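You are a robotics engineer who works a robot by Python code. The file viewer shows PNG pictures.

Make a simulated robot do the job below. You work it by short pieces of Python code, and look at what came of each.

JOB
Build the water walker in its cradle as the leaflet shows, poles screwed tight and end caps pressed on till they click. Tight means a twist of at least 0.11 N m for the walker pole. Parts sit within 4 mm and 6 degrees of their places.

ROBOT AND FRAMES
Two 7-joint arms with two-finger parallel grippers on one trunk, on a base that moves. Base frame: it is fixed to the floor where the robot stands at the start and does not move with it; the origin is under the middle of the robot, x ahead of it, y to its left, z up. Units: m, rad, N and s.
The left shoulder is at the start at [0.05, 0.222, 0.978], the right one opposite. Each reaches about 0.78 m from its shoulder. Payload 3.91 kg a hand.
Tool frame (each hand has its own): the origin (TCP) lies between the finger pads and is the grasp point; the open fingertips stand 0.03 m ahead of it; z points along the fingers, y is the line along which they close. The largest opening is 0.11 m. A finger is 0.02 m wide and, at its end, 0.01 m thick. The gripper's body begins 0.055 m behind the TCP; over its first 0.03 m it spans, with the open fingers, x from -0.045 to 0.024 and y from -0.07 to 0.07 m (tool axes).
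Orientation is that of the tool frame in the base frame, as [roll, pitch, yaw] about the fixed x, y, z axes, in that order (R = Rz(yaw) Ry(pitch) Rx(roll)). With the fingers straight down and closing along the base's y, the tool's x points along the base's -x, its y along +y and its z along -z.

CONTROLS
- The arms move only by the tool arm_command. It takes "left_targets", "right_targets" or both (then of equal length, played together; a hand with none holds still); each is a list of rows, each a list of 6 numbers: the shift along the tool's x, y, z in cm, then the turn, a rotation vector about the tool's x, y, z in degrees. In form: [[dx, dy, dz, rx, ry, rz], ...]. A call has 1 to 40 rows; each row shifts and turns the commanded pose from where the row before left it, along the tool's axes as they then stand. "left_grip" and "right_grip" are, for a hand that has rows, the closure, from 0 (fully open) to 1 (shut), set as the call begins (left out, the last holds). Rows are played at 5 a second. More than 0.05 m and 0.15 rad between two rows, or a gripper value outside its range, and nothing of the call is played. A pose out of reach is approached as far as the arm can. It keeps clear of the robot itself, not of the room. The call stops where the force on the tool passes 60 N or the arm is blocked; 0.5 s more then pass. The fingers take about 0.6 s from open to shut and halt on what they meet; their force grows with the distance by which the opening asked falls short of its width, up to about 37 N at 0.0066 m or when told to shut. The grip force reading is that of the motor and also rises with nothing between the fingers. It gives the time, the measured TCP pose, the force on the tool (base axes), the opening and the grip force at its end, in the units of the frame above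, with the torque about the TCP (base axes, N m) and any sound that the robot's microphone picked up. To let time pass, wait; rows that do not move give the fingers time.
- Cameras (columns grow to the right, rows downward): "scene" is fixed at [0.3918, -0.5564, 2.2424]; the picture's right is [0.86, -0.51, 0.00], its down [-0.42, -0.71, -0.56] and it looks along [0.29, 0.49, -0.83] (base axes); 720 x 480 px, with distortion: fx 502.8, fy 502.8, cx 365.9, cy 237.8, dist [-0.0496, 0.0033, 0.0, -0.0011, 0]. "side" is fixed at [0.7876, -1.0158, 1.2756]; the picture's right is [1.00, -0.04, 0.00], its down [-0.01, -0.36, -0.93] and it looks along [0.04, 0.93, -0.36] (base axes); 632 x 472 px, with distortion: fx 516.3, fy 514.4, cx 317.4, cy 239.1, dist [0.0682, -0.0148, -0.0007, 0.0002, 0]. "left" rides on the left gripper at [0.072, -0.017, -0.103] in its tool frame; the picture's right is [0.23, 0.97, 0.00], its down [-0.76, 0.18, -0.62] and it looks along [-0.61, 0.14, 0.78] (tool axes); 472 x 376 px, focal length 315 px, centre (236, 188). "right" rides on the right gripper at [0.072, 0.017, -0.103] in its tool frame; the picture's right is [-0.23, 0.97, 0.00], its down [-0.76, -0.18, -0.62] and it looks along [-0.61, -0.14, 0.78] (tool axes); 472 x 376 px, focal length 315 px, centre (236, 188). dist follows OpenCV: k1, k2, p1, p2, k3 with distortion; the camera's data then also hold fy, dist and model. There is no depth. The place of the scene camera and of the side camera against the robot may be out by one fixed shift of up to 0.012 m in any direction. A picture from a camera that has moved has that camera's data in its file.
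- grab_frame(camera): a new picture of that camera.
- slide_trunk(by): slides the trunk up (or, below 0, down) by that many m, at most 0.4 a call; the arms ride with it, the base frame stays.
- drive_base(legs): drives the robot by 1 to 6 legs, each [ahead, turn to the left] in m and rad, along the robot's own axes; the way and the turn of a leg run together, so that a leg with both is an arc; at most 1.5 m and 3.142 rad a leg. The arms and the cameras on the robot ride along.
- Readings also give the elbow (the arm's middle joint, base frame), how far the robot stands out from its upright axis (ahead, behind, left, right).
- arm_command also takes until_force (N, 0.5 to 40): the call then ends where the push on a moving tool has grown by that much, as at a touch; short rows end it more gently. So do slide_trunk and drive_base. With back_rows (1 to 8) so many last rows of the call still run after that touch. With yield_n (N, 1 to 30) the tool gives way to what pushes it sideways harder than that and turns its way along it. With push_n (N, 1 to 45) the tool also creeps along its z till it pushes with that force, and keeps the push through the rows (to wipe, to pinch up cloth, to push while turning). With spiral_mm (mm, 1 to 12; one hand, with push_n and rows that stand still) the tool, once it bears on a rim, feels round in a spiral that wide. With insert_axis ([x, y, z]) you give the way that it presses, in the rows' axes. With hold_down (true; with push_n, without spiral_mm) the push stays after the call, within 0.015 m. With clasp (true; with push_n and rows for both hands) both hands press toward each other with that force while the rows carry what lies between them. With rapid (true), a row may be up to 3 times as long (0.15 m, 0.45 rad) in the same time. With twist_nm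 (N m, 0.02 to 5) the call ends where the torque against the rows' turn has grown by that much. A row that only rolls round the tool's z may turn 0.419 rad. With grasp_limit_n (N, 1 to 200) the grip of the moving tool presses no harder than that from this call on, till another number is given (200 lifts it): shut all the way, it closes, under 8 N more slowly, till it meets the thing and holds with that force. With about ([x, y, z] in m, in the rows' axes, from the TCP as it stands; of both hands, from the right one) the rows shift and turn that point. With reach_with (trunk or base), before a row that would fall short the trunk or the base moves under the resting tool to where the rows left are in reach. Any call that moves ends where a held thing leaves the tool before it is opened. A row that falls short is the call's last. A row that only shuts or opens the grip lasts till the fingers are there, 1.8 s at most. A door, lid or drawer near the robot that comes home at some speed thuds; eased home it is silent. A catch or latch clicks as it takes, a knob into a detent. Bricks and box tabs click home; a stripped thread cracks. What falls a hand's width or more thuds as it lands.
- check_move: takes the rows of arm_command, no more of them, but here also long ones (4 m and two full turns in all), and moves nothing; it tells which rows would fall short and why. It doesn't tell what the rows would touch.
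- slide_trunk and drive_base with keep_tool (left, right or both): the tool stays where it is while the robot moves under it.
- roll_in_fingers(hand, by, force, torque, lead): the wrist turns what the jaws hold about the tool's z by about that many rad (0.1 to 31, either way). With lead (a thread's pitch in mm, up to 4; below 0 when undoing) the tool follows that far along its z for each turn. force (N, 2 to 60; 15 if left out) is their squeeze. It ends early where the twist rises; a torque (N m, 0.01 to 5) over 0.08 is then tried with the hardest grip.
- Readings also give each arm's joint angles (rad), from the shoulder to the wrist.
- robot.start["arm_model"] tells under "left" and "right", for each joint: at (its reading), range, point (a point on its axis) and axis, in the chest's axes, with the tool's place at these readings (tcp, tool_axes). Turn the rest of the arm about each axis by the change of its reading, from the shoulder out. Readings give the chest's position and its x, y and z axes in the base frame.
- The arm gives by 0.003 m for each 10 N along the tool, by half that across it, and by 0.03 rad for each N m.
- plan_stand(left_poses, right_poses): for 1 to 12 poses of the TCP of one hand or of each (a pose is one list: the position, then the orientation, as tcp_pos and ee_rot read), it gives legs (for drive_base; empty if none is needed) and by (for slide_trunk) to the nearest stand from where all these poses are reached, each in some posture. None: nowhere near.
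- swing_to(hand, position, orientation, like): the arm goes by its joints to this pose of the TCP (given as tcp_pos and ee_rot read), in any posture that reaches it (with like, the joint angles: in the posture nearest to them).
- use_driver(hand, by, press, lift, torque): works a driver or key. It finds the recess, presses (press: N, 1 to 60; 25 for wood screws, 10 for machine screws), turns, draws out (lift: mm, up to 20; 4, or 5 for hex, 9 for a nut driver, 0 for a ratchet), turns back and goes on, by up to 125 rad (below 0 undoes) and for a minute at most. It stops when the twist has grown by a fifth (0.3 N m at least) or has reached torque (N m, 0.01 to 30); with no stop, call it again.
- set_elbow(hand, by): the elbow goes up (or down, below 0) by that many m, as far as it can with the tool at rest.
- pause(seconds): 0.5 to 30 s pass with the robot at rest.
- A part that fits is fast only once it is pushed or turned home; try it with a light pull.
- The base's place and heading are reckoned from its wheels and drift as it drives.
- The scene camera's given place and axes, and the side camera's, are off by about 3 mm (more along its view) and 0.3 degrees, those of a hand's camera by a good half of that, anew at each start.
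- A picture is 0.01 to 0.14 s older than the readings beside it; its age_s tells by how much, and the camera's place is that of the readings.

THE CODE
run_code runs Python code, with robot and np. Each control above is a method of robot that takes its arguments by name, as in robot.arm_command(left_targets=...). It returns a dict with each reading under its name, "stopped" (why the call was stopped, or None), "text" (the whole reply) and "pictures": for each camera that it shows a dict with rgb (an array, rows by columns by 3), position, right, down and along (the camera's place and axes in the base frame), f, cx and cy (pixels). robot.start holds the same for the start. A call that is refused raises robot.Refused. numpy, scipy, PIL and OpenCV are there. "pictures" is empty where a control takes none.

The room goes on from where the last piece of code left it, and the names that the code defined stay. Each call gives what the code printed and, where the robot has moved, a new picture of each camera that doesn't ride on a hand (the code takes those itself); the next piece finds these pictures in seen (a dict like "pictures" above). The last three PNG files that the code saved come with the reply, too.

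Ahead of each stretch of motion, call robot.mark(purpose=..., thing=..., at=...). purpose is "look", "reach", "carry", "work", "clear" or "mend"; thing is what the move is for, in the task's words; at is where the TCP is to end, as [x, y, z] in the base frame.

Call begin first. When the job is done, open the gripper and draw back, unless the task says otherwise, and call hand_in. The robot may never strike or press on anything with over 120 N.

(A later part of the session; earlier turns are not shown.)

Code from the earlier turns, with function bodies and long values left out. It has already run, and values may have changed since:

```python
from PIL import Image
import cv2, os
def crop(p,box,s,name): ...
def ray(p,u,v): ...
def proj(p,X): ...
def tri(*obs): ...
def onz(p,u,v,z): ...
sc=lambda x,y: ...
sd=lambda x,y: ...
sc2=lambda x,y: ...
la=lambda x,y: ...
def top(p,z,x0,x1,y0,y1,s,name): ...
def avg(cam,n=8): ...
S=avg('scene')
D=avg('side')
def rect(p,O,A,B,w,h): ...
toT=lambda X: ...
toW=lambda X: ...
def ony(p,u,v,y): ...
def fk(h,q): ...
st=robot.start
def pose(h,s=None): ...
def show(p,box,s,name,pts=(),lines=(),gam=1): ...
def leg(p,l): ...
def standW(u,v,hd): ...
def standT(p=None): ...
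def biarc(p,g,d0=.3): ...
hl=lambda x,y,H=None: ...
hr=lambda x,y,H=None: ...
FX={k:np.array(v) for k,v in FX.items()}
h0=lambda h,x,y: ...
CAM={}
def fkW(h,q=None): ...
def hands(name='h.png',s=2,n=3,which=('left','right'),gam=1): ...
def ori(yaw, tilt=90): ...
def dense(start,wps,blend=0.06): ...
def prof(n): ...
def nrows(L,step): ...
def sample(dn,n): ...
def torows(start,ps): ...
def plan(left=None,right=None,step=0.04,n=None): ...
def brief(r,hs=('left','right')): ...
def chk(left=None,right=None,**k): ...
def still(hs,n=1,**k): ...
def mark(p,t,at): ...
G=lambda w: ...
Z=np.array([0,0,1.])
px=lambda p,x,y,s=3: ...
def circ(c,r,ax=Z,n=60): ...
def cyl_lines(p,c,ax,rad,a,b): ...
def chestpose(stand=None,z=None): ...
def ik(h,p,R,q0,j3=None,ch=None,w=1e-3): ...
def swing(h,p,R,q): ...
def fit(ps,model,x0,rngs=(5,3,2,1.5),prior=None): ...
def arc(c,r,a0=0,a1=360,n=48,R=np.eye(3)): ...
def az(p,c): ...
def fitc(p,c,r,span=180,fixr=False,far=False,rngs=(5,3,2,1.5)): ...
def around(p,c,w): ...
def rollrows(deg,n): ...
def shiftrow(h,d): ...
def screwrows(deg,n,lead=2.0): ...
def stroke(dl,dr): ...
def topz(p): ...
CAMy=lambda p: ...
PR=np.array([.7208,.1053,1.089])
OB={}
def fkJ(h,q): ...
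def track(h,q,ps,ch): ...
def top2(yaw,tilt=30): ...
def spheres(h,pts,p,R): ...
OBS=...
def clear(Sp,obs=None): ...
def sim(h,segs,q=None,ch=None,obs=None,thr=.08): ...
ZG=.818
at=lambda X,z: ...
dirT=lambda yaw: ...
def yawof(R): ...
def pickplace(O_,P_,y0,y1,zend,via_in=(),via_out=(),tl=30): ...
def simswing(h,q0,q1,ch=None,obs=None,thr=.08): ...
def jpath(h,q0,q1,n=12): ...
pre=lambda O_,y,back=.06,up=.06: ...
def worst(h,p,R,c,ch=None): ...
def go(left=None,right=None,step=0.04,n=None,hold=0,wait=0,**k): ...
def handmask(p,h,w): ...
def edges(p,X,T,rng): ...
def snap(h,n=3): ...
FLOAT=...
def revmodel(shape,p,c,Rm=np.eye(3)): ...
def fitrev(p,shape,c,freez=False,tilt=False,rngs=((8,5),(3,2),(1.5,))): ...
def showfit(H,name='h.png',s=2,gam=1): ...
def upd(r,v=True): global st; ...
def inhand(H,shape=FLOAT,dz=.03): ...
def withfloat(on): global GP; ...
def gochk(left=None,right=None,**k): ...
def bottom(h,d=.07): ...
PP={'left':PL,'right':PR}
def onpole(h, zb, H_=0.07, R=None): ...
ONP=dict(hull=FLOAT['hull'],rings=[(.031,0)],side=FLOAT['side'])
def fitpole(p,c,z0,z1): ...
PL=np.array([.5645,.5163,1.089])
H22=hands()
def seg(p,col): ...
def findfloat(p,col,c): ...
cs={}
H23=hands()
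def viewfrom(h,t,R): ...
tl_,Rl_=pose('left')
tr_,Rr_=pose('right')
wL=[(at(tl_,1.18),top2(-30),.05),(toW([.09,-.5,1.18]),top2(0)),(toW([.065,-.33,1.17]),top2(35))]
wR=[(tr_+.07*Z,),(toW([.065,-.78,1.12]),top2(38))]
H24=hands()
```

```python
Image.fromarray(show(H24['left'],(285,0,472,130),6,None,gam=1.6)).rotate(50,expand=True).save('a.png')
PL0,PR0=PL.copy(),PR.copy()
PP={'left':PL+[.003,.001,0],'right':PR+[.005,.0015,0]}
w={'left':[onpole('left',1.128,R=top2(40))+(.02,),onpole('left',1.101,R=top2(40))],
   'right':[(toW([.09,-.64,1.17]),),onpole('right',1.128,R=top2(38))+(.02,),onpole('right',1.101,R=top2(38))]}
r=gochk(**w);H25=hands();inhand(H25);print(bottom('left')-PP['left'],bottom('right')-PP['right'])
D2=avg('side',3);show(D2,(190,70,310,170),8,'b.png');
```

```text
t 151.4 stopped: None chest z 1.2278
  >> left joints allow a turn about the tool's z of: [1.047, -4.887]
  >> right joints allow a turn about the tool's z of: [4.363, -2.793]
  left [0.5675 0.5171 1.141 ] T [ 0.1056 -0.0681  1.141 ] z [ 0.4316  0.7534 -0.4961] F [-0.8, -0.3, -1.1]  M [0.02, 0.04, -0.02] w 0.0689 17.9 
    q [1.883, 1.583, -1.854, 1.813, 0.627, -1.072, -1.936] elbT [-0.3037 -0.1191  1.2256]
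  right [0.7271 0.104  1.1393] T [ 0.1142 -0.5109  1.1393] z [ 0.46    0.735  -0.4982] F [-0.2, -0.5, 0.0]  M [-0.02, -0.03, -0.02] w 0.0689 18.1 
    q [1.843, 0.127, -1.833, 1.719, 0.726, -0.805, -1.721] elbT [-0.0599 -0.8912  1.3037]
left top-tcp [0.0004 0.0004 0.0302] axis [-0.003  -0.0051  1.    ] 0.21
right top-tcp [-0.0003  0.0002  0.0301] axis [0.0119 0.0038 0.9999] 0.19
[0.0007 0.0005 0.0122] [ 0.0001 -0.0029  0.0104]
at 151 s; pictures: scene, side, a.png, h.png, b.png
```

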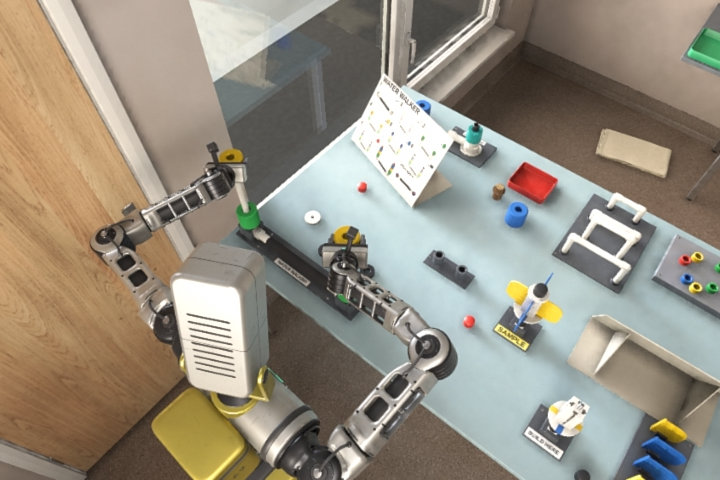

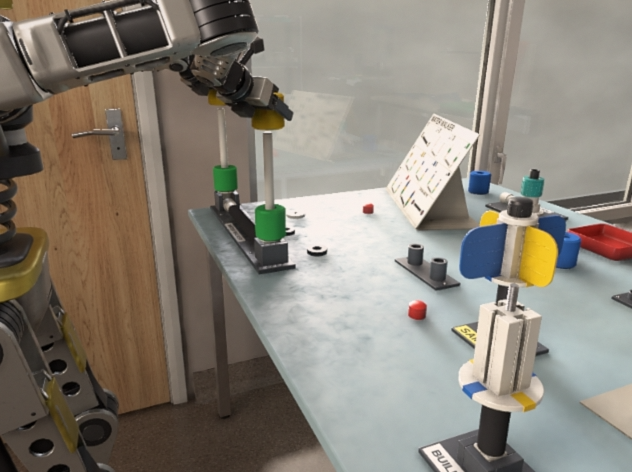

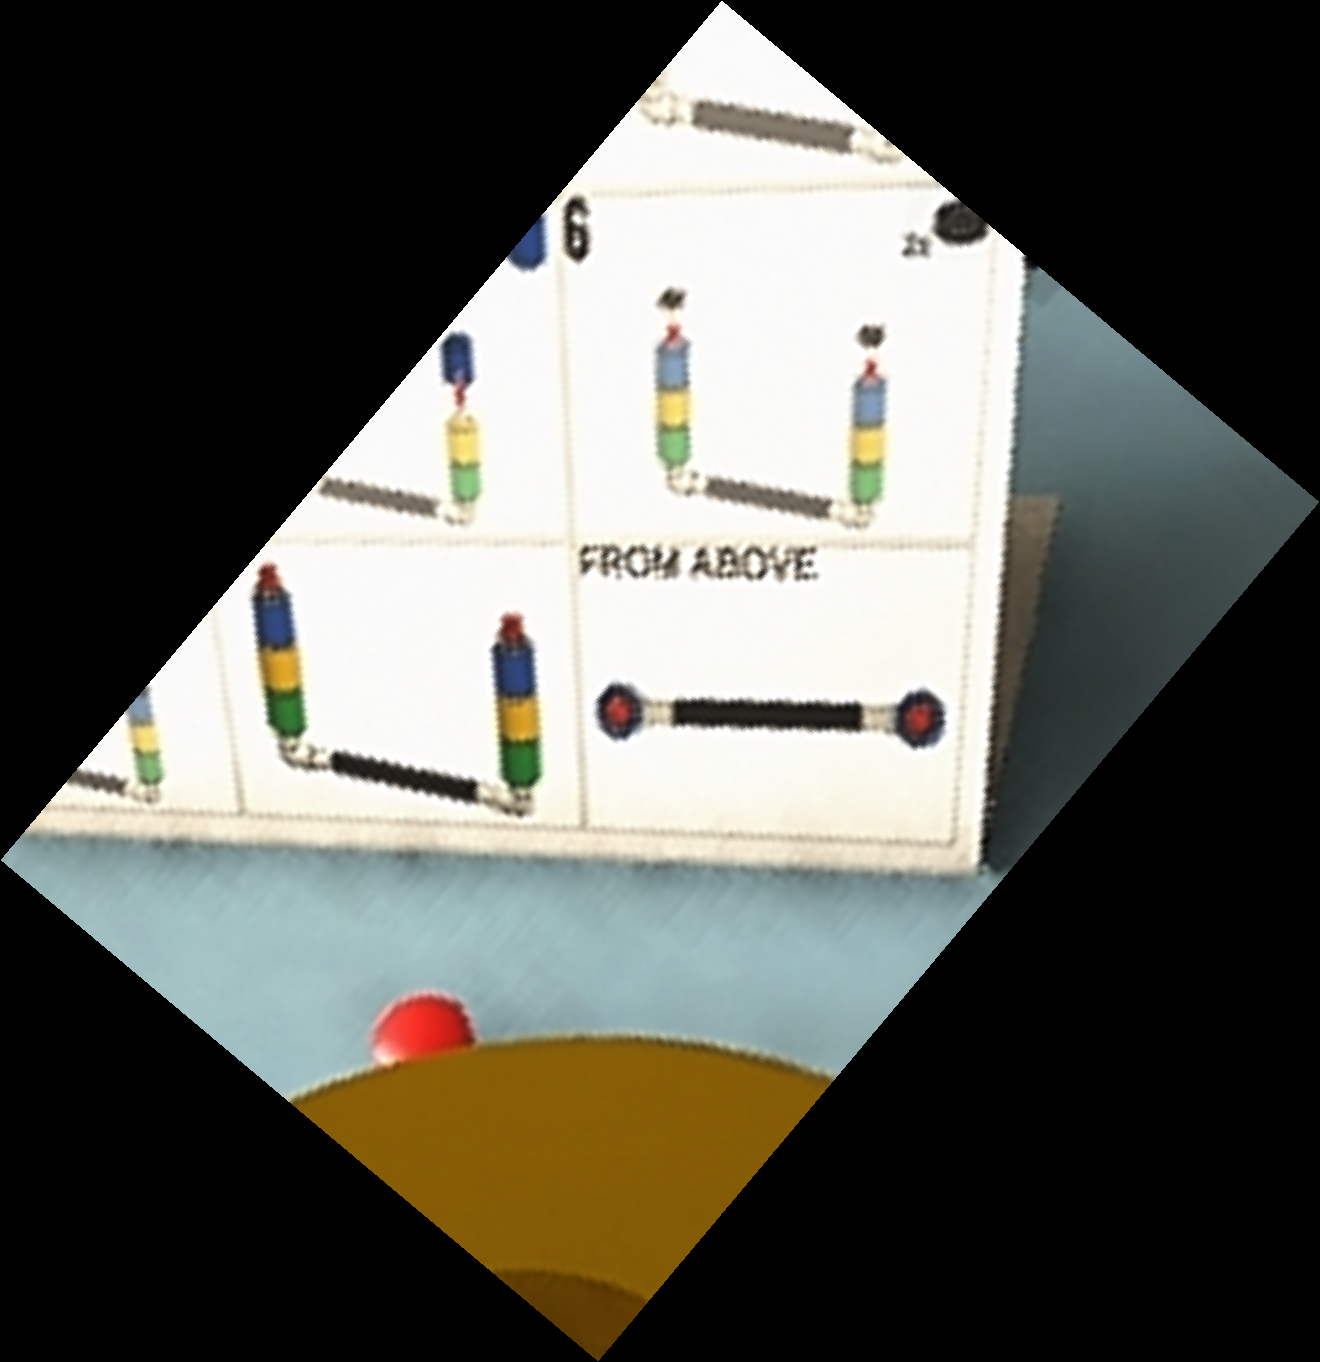

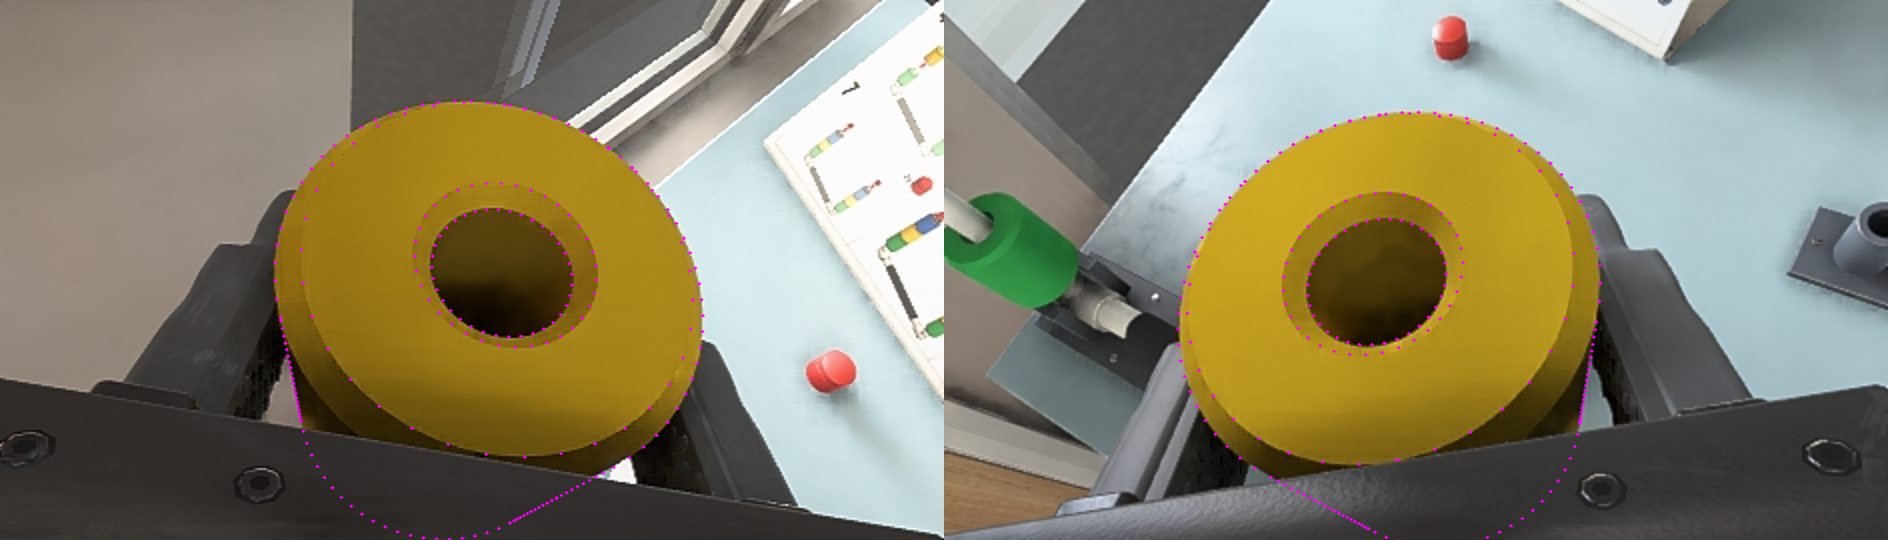

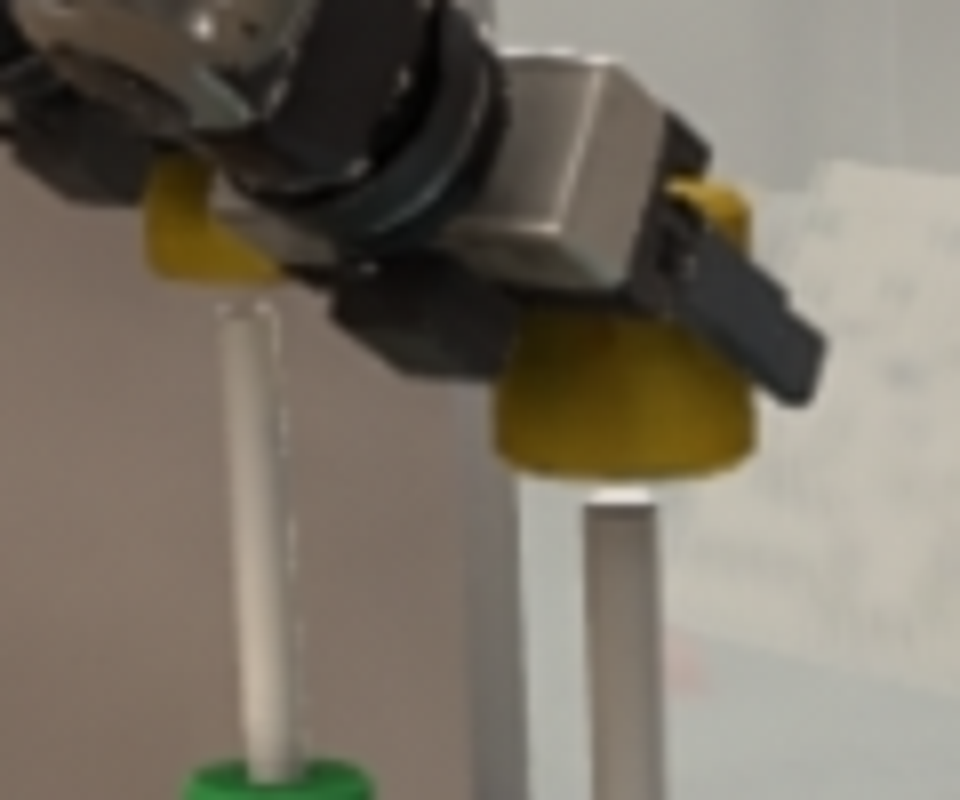

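```python
PP['right']=PP['right']+[-.0017,-.0005,0]
w={h:[onpole(h,1.095)+(.003,),onpole(h,1.05)] for h in PP}
r=go(**w,step=.006,until_force=10)
```

```text
t 153.4 stopped: stopped in row 7 (left hand): the force on the tool changed by as much as was asked; the commanded pose now lies on the row's line, as far along as the tool got chest z 1.2276
  >> left joints allow a turn about the tool's z of: [1.047, -4.887]
  >> right joints allow a turn about the tool's z of: [4.363, -2.443]
  >> stopped in row 7 (left hand): the force on the tool changed by as much as was asked; the commanded pose now lies on the row's line, as far along as the tool got
  left [0.5678 0.5146 1.1251] T [ 0.105  -0.0706  1.1251] z [ 0.4293  0.7526 -0.4994] F [0.2, -0.4, -1.0]  M [0.01, -0.01, 0.01] w 0.0689 18.0 
    q [1.84, 1.585, -1.862, 1.817, 0.59, -1.045, -1.888] elbT [-0.3015 -0.1178  1.2283]
  right [0.7239 0.1076 1.1195] T [ 0.1125 -0.5064  1.1195] z [ 0.4629  0.7358 -0.4942] F [0.3, 0.3, 0.7]  M [-0.02, 0.0, 0.03] w 0.0689 18.1 
    q [1.794, 0.112, -1.847, 1.716, 0.649, -0.817, -1.681] elbT [-0.0523 -0.8838  1.2879]
at 153 s; pictures: scene, side
```

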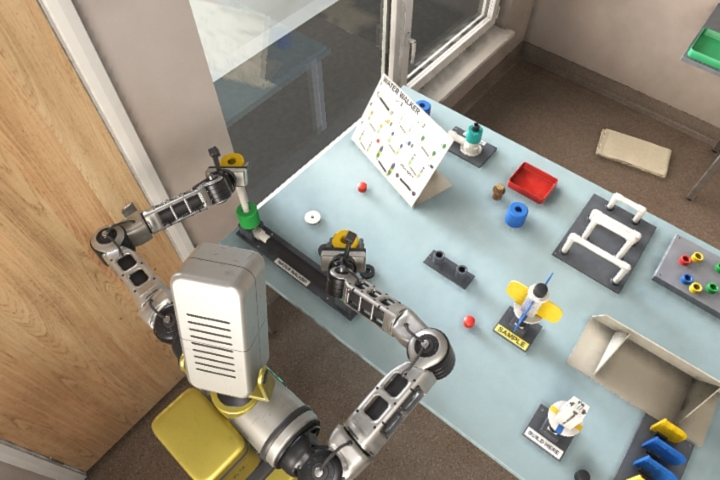

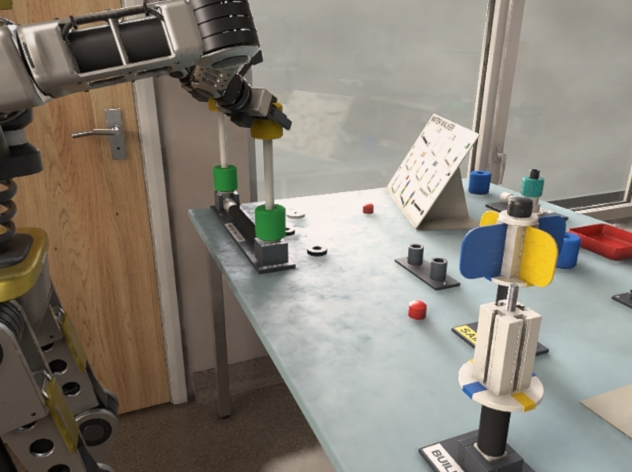

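```python
H26=hands();inhand(H26);print(bottom('left')-PP['left'],bottom('right')-PP['right'])
D2=avg('side',3);show(D2,(190,70,310,170),8,'b.png');
```

```text
left top-tcp [ 0.0003 -0.0002  0.0308] axis [-0.0075 -0.0225  0.9997] 0.23
right top-tcp [-0.0005  0.0001  0.0301] axis [0.0067 0.0008 1.    ] 0.2
[ 0.0011 -0.0014 -0.0031] [-0.0012  0.0013 -0.0094]
at 153 s; pictures: h.png, b.png
```

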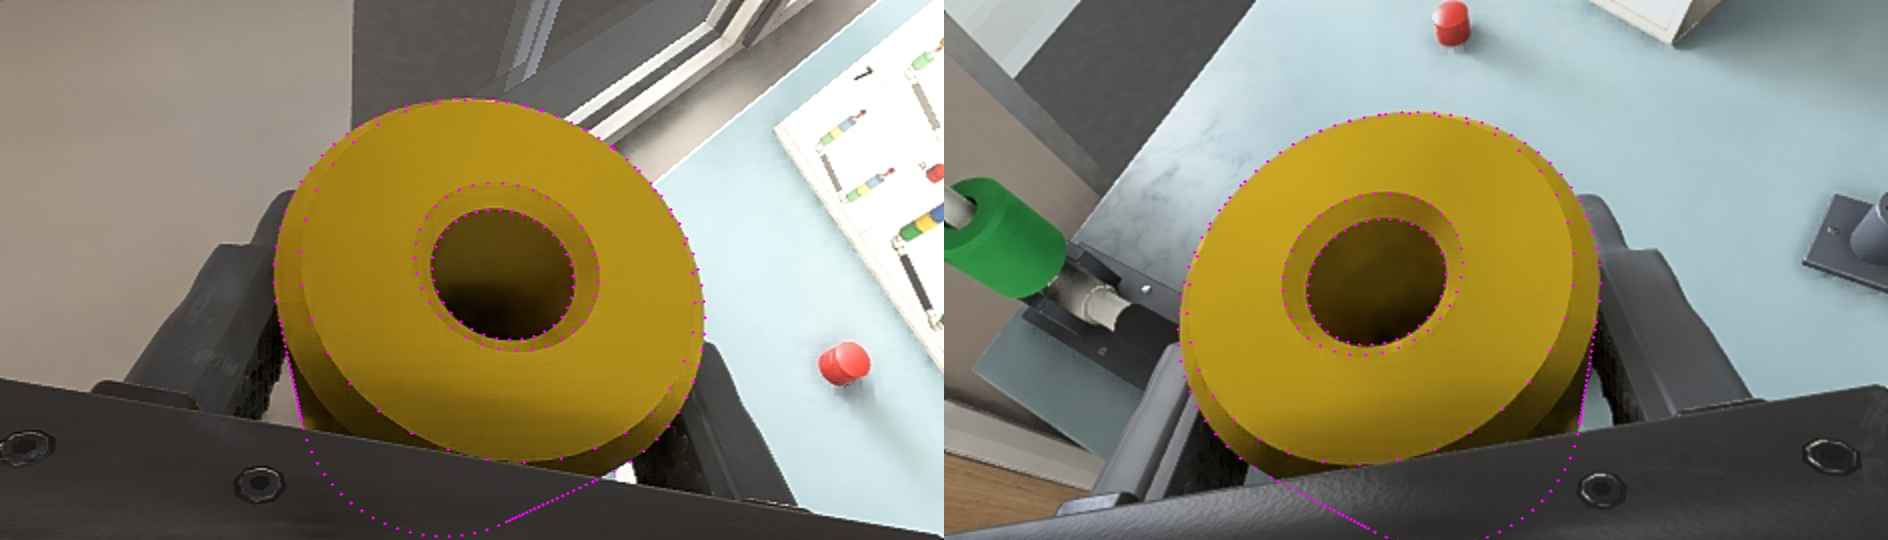

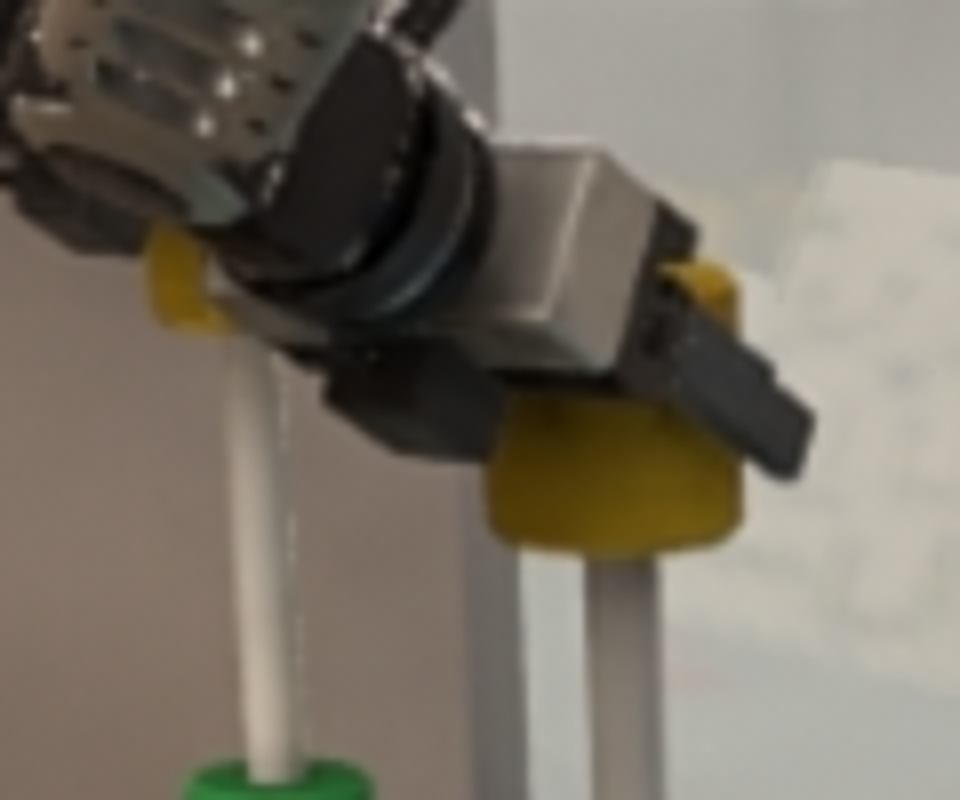

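```python
PP['left']=PP['left']+[0,.0006,0];PP['right']=PP['right']+[0,.0006,0]
w={'left':[onpole('left',1.0855)+(.001,),onpole('left',1.05)],'right':[onpole('right',1.075)+(.002,),onpole('right',1.045)]}
r=go(**w,step=.005,until_force=10)
```

```text
t 156.0 stopped: None chest z 1.2278
  >> left joints allow a turn about the tool's z of: [1.222, -4.712]
  >> right joints allow a turn about the tool's z of: [4.189, -2.269]
  left [0.5667 0.5186 1.0892] T [ 0.1053 -0.0664  1.0892] z [ 0.4274  0.7438 -0.5139] F [0.4, 1.0, -0.2]  M [0.01, 0.01, -0.02] w 0.0689 17.8 
    q [1.77, 1.576, -1.901, 1.792, 0.539, -0.977, -1.799] elbT [-0.3005 -0.1188  1.2254]
  right [0.7245 0.1072 1.0852] T [ 0.1129 -0.507   1.0852] z [ 0.4655  0.7334 -0.4954] F [0.2, 0.9, 0.1]  M [0.02, 0.03, 0.0] w 0.0689 18.0 
    q [1.716, 0.103, -1.878, 1.703, 0.536, -0.82, -1.639] elbT [-0.0493 -0.8805  1.264 ]
at 156 s; pictures: scene, side
```

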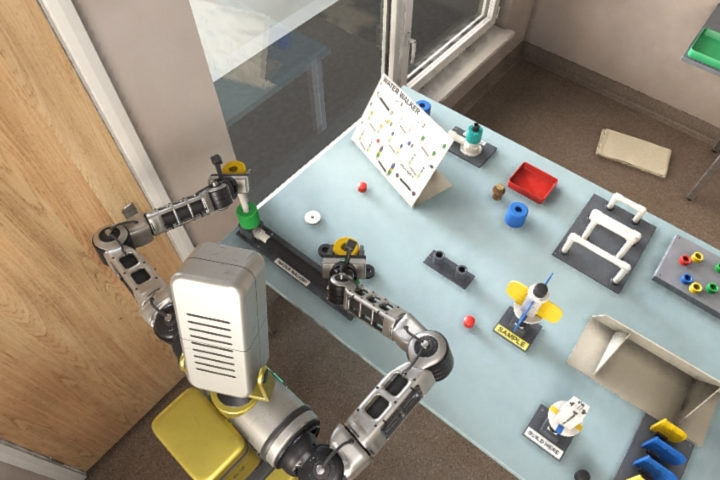

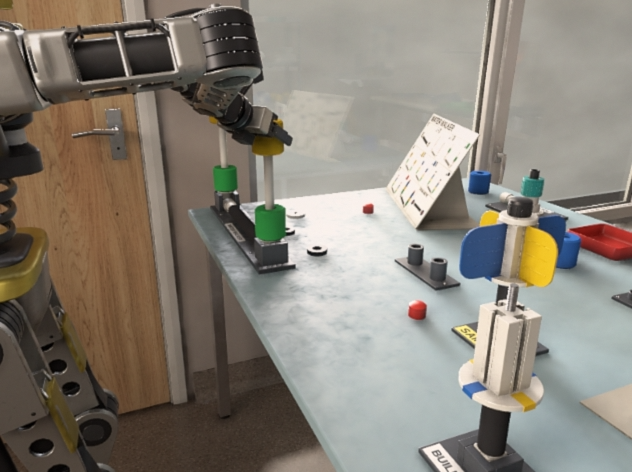

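```python
H26=hands();inhand(H26)
w={h:[onpole(h,.9225)] for h in PP}
r=gochk(**w,step=.015)
def rob(x,y,z):
    bx,by,hd=st['robot x, y, heading'];return np.array([bx+x*np.cos(hd)-y*np.sin(hd),by+x*np.sin(hd)+y*np.cos(hd),z])
hdT=lambda:standT()[2]
tl_,Rl_=pose('left');tr_,Rr_=pose('right')
wL=[(tl_-.085*dirT(40)+.05*Z,None,.03),(rob(.42,.22,1.04),top2(hdT()+10,-3))]
wR=[(tr_-.085*dirT(38)+.05*Z,None,.03),(rob(.42,-.2,1.04),top2(hdT()-5,8))]
OBS['GL']=(at(PL,.991),.035);OBS['GR']=(at(PR,.991),.035)
sim('left',[('t',wL)]);sim('right',[('t',wR)]);chk(wL,wR)
```

```text
left top-tcp [0.0004 0.0003 0.0308] axis [-0.0029 -0.0068  1.    ] 0.22
right top-tcp [-0.0007  0.0002  0.0303] axis [0.0023 0.0071 1.    ] 0.16
t 158.7 stopped: None chest z 1.2278
  >> left joints allow a turn about the tool's z of: [1.745, -4.363]
  >> right joints allow a turn about the tool's z of: [3.142, -2.443]
  left [0.5661 0.5169 0.9593] T [ 0.1042 -0.0678  0.9593] z [ 0.4262  0.7447 -0.5135] F [-1.1, 3.1, 1.3]  M [-0.01, 0.02, 0.01] w 0.0689 17.7 
    q [1.468, 1.422, -2.035, 1.639, 0.183, -0.82, -1.274] elbT [-0.2578 -0.1286  1.2102]
  right [0.725  0.1068 0.9629] T [ 0.1132 -0.5075  0.9629] z [ 0.4645  0.7394 -0.4874] F [-0.4, 1.8, 1.7]  M [0.01, 0.0, -0.03] w 0.0689 17.9 
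    q [1.403, 0.066, -1.96, 1.548, 0.159, -0.77, -1.515] elbT [-0.0546 -0.8713  1.1733]
l t n 16 err 0.000 dq 0.08 q [ 1.27  0.91 -2.15  2.31 -0.7  -1.8  -1.15] elb [-0.14 -0.2   1.16] {'PL.hand': 0.022, 'PR.hand': 0.021, 'GL.hand': 0.011, 'GR.hand': 0.039}
r t n 16 err 0.000 dq 0.08 q [ 1.37  0.92 -2.13  2.41 -0.46 -1.68 -1.19] elb [-0.16 -1.09  1.18] {'PR.hand': 0.025, 'GR.hand': 0.011}
16 every row is in reach
at 159 s; pictures: scene, side, h.png
```

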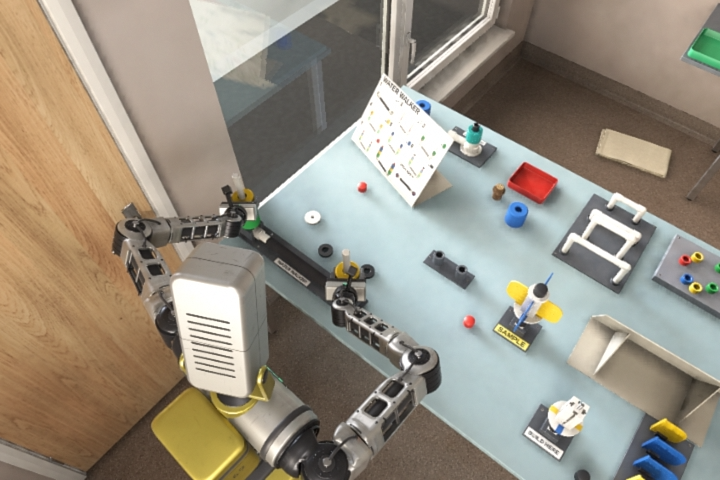

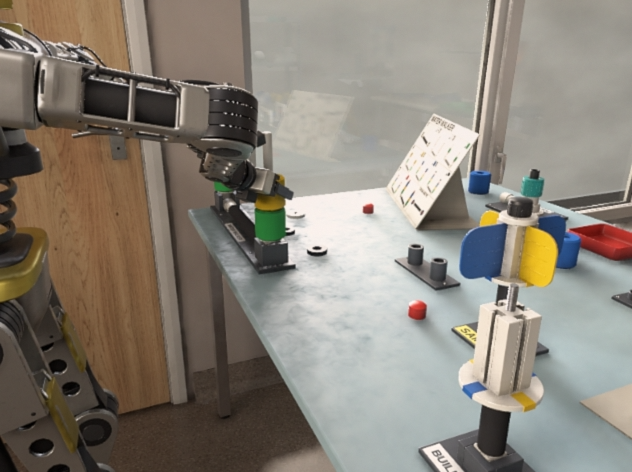

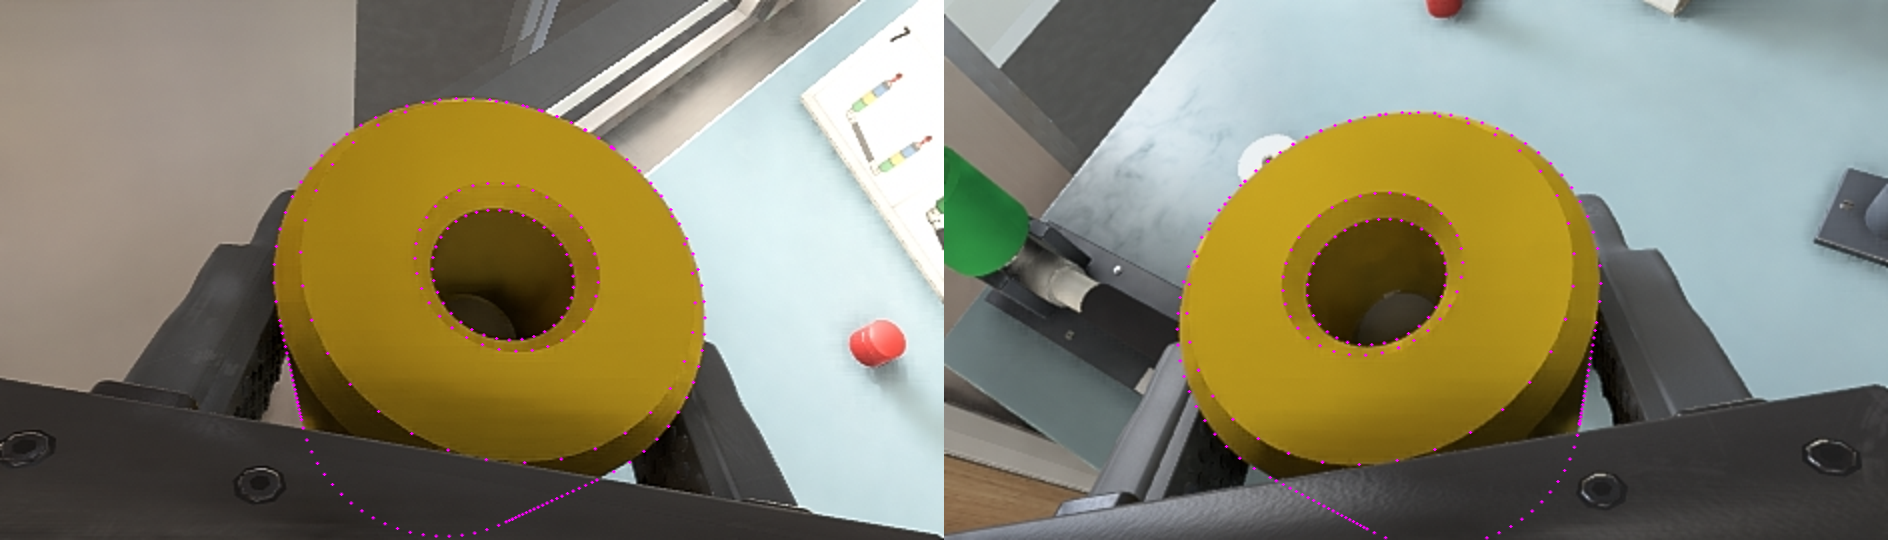

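```python
wL=[(tl_-.085*dirT(40)+.045*Z,None,.03),(rob(.38,.31,1.02),top2(hdT()+12,-4))]
wR=[(tr_-.085*dirT(38)+.045*Z,None,.03),(rob(.40,-.2,1.02),top2(hdT()-5,6))]
sim('left',[('t',wL)]);sim('right',[('t',wR)])
mark('clear','yellow floats',wL[-1][0])
r=gochk(wL,wR,wait=2,left_grip=G(.10),right_grip=G(.10));print(r['stands out']);H27=hands()
```

```text
l t n 14 err 0.000 dq 0.08 q [ 1.22  1.25 -2.27  2.32 -0.95 -1.65 -0.99] elb [-0.22 -0.14  1.18] {'PL.hand': 0.022, 'GL.hand': 0.011}
r t n 16 err 0.000 dq 0.08 q [ 1.28  0.89 -2.19  2.39 -0.6  -1.75 -1.16] elb [-0.16 -1.09  1.16] {'PR.hand': 0.025, 'GR.hand': 0.011}
t 163.4 stopped: None chest z 1.2278
  >> left joints allow a turn about the tool's z of: [2.094, -4.014]
  >> right joints allow a turn about the tool's z of: [5.76, -2.094]
  left [0.5678 0.2286 1.0222] T [ 0.0072 -0.3393  1.0222] z [0.8656 0.4966 0.064 ] F [-0.3, 0.5, -0.1]  M [0.0, -0.01, 0.01] w 0.1 0.1 
    q [1.136, 1.276, -2.162, 2.332, -0.955, -1.607, -1.016] elbT [-0.234  -0.1408  1.1725]
  right [ 0.7421 -0.2491  1.0187] T [ 0.0076 -0.8478  1.0187] z [ 0.9695  0.2206 -0.1064] F [-0.7, 0.0, 0.4]  M [-0.03, 0.0, -0.03] w 0.1 0.1 
    q [1.169, 0.927, -2.061, 2.388, -0.635, -1.707, -1.225] elbT [-0.1797 -1.0934  1.1432]
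[0.438, 0.293, 0.569, 0.517]
at 163 s; pictures: scene, side, h.png
```

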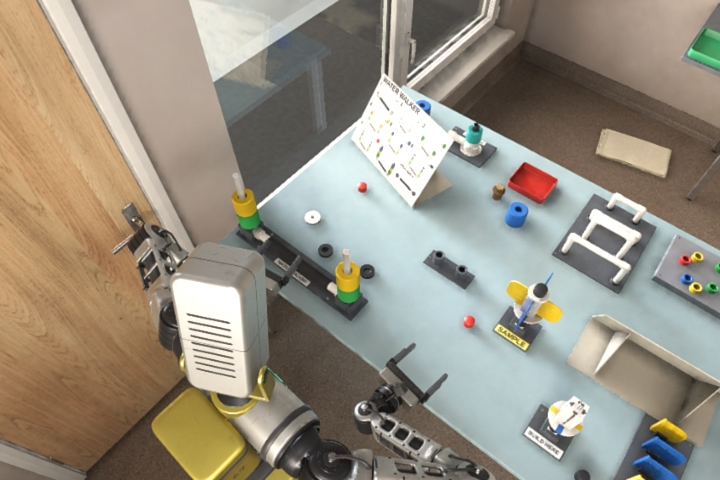

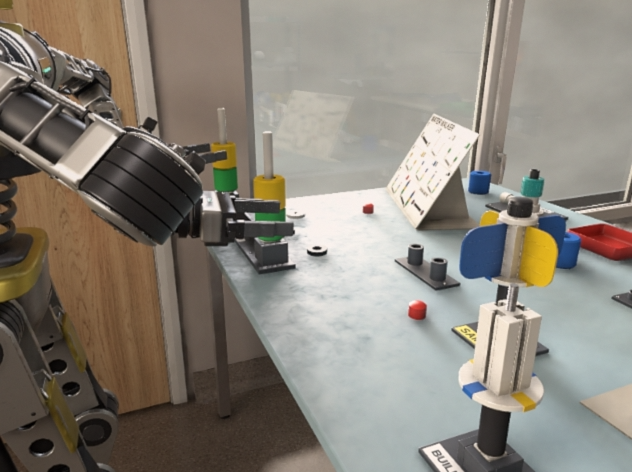

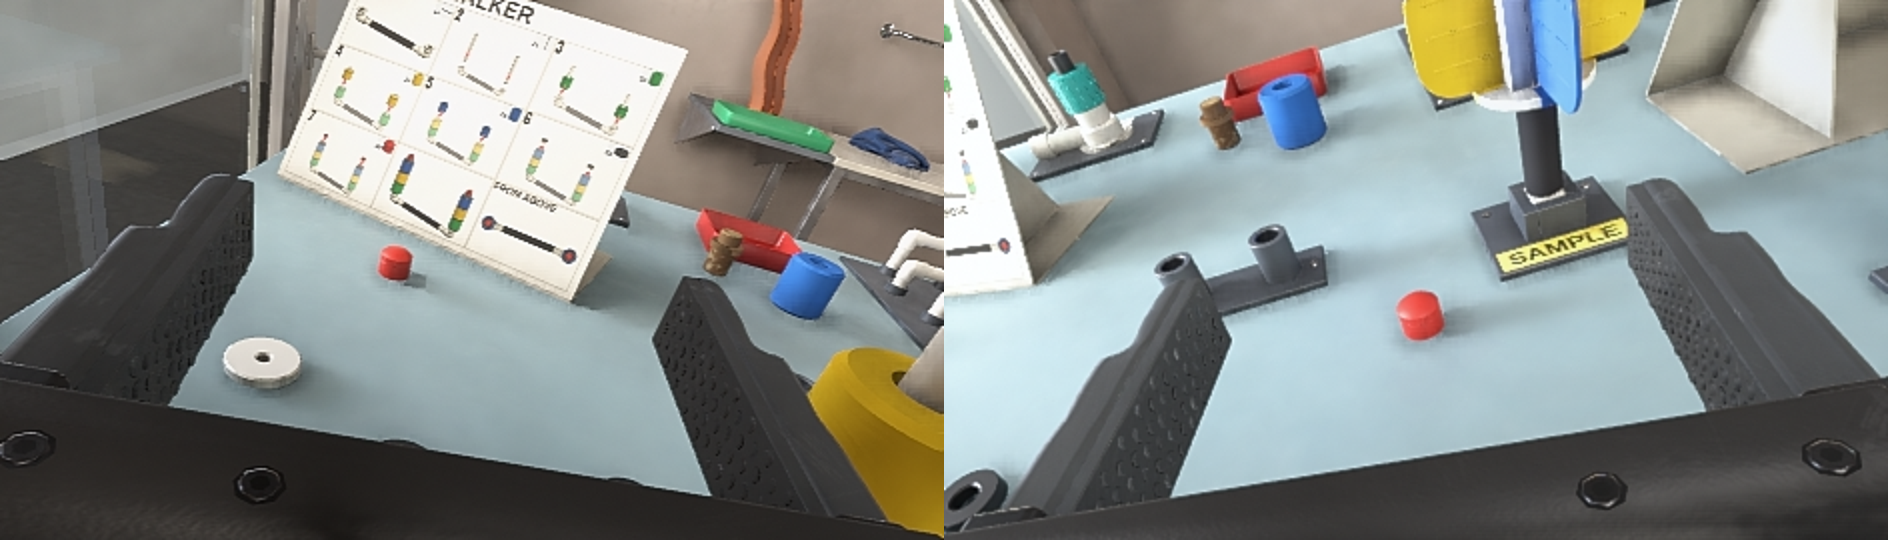

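```python
Image.fromarray(show(H27['left'],(135,0,350,155),6,None,gam=1.6)).rotate(17,expand=True).save('a.png')
mark('reach','blue floats',at(FX['b1'],ZG))
for h in('left','right'):
    r=upd(robot.set_elbow(hand=h,by=-.17),False);brief(r,[h])
print(r['stands out'])
def drive(legs):
    r=upd(robot.drive_base(legs=[[float(a),float(b)] for a,b in legs]),False);brief(r,[]);print('stand',standT());return r
r=drive([[-.14,0],[-.06,np.radians(-88)]]);H28=hands(gam=.7)
```

```text
t 166.5 stopped: None chest z 1.2281
  left [0.5677 0.229  1.0224] T [ 0.0072 -0.3389  1.0224] z [0.865  0.4976 0.0643] F [-0.7, -0.3, -1.1]  M [-0.01, 0.05, 0.0] w 0.1 0.1 
    q [-0.559, 0.705, -0.126, 2.332, -1.15, -0.749, -1.518] elbT [-0.4301 -0.2206  1.0246]
t 169.0 stopped: None chest z 1.2281
  right [ 0.7416 -0.2489  1.0189] T [ 0.0072 -0.8475  1.0189] z [ 0.9697  0.2196 -0.1067] F [-0.1, -0.1, 0.6]  M [0.03, 0.0, -0.01] w 0.1 0.1 
    q [-0.213, 0.588, -0.532, 2.388, -0.845, -0.972, -1.997] elbT [-0.387  -1.0153  0.9758]
[0.438, 0.293, 0.486, 0.449]
t 174.2 stopped: None chest z 1.2276
stand [ -0.5693  -0.5966 -91.677 ]
at 174 s; pictures: scene, side, a.png, h.png
```

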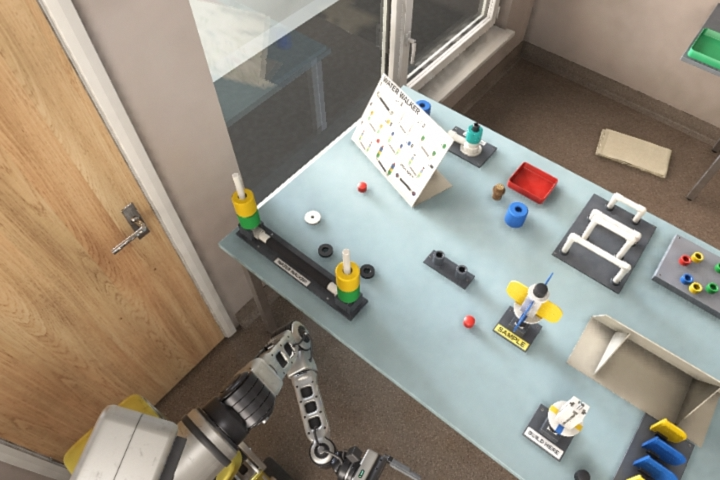

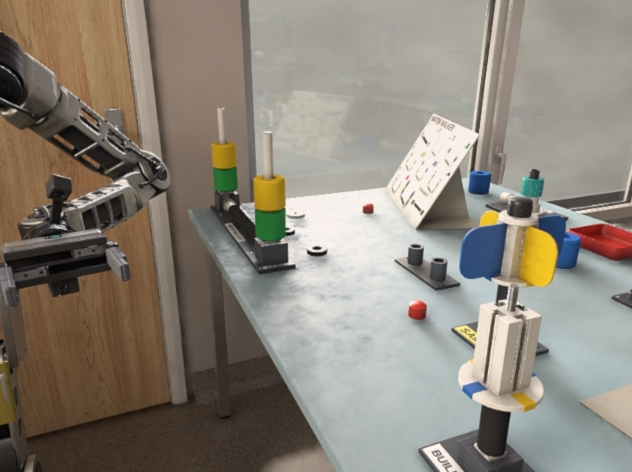

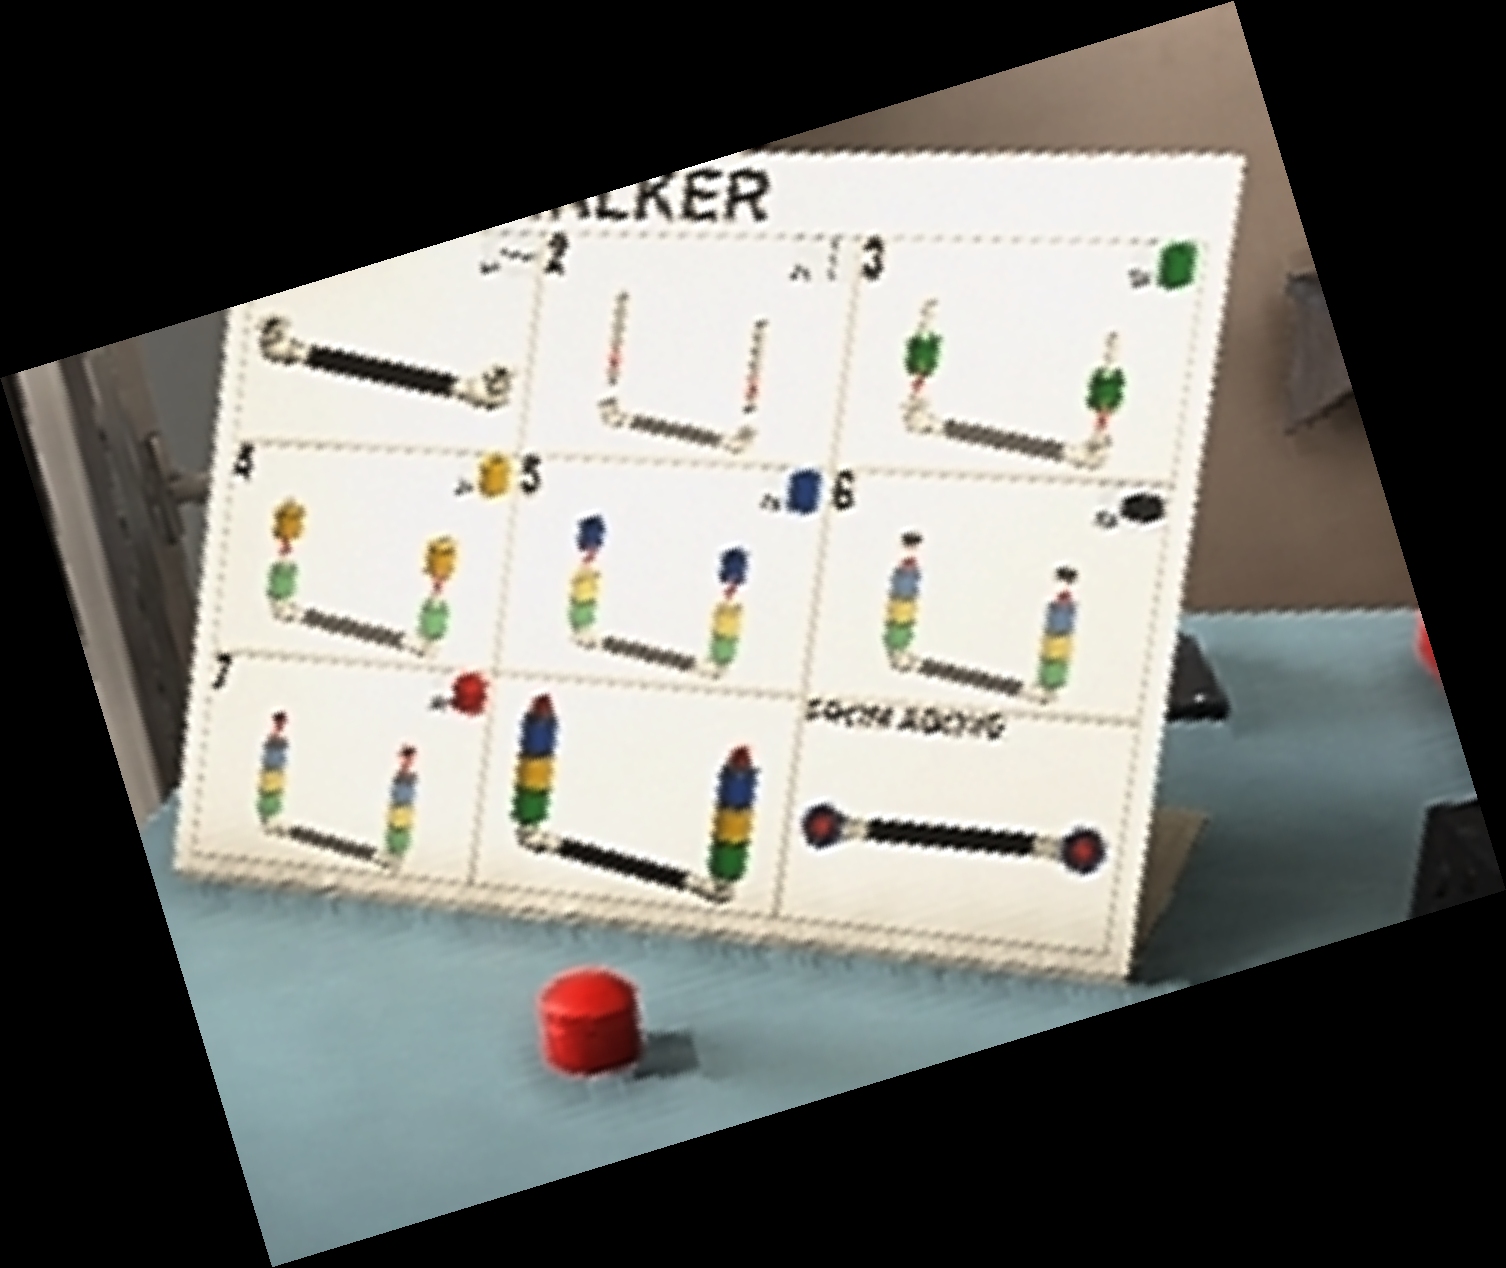

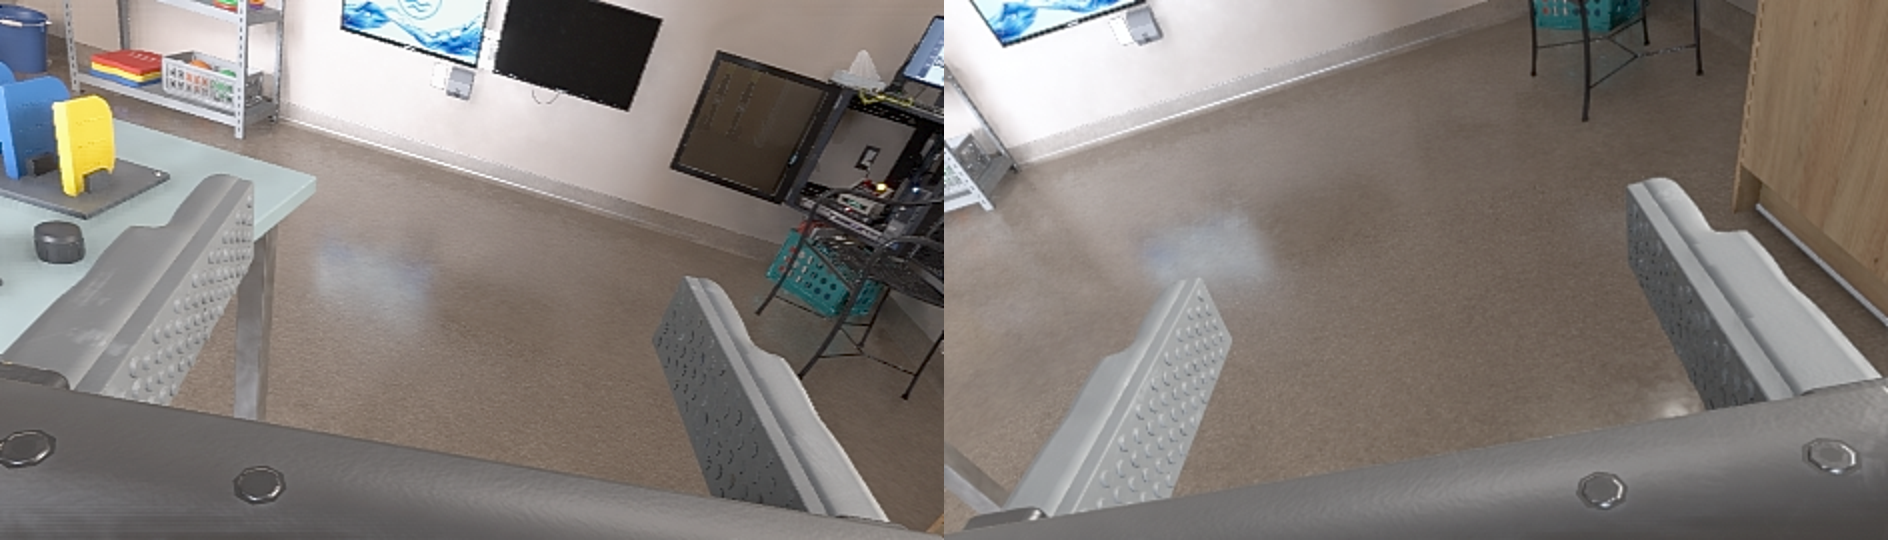

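```python
for n,o,z in[('corner',hl(316,178,H28),.778),('end',hl(115,118,H28),.778),('shelf',hl(240,138,H28),0),('shelf2',hl(274,131,H28),0),('wall',hl(500,190,H28),0),('chair',hr(1534,75,H28),0),('chair',hr(1585,121,H28),0),('cup',hr(1736,211,H28),0),('cup',hr(1886,325,H28),0),('wall',hr(1250,92,H28),0)]:
    print(n,toT(onz(*o,z)))
for n,uv,z in[('cloth',(596,154),0),('cloth',(665,177),0),('cloth',(602,129),0),('leg',(688,199),0),('leg2',(716,150),0),('farwall',(620,112),0),('corner',(520,62),0),('leftwall',(455,112),0)]:
    print(n,toT(onz(S,*uv,z)))
print('tabletop',toT(tri((S,684,57),hl(712,128,H27))[0]),tri((S,684,57),hl(712,128,H27))[1])
show(S,(380,0,720,260),4,'a.png',gam=.8);show(D,(420,100,632,290),5,'b.png');
```

```text
corner [ 0.0131 -1.7016  0.778 ]
end [ 0.3025 -1.7068  0.778 ]
shelf [ 1.2249 -4.0173  0.    ]
shelf2 [ 1.1585 -4.2795  0.    ]
wall [-0.1132 -4.3948  0.    ]
chair [-1.465  -3.6863  0.    ]
chair [-1.5031 -3.1366  0.    ]
cup [-1.668  -2.3567  0.    ]
cup [-1.7204 -1.8172  0.    ]
wall [-0.1164 -4.5827  0.    ]
cloth [ 2.1502 -0.7499  0.    ]
cloth [ 2.2461 -1.1591  0.    ]
cloth [ 2.3852 -0.6861  0.    ]
leg [ 2.1668 -1.3289  0.    ]
leg2 [ 2.6892 -1.3366  0.    ]
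farwall [ 2.619  -0.7125  0.    ]
corner [2.6551 0.0673 0.    ]
leftwall [1.9057 0.1358 0.    ]
tabletop [ 2.1991 -0.8939  0.7613] [0.0127, 0.0127]
at 174 s; pictures: a.png, b.png
```

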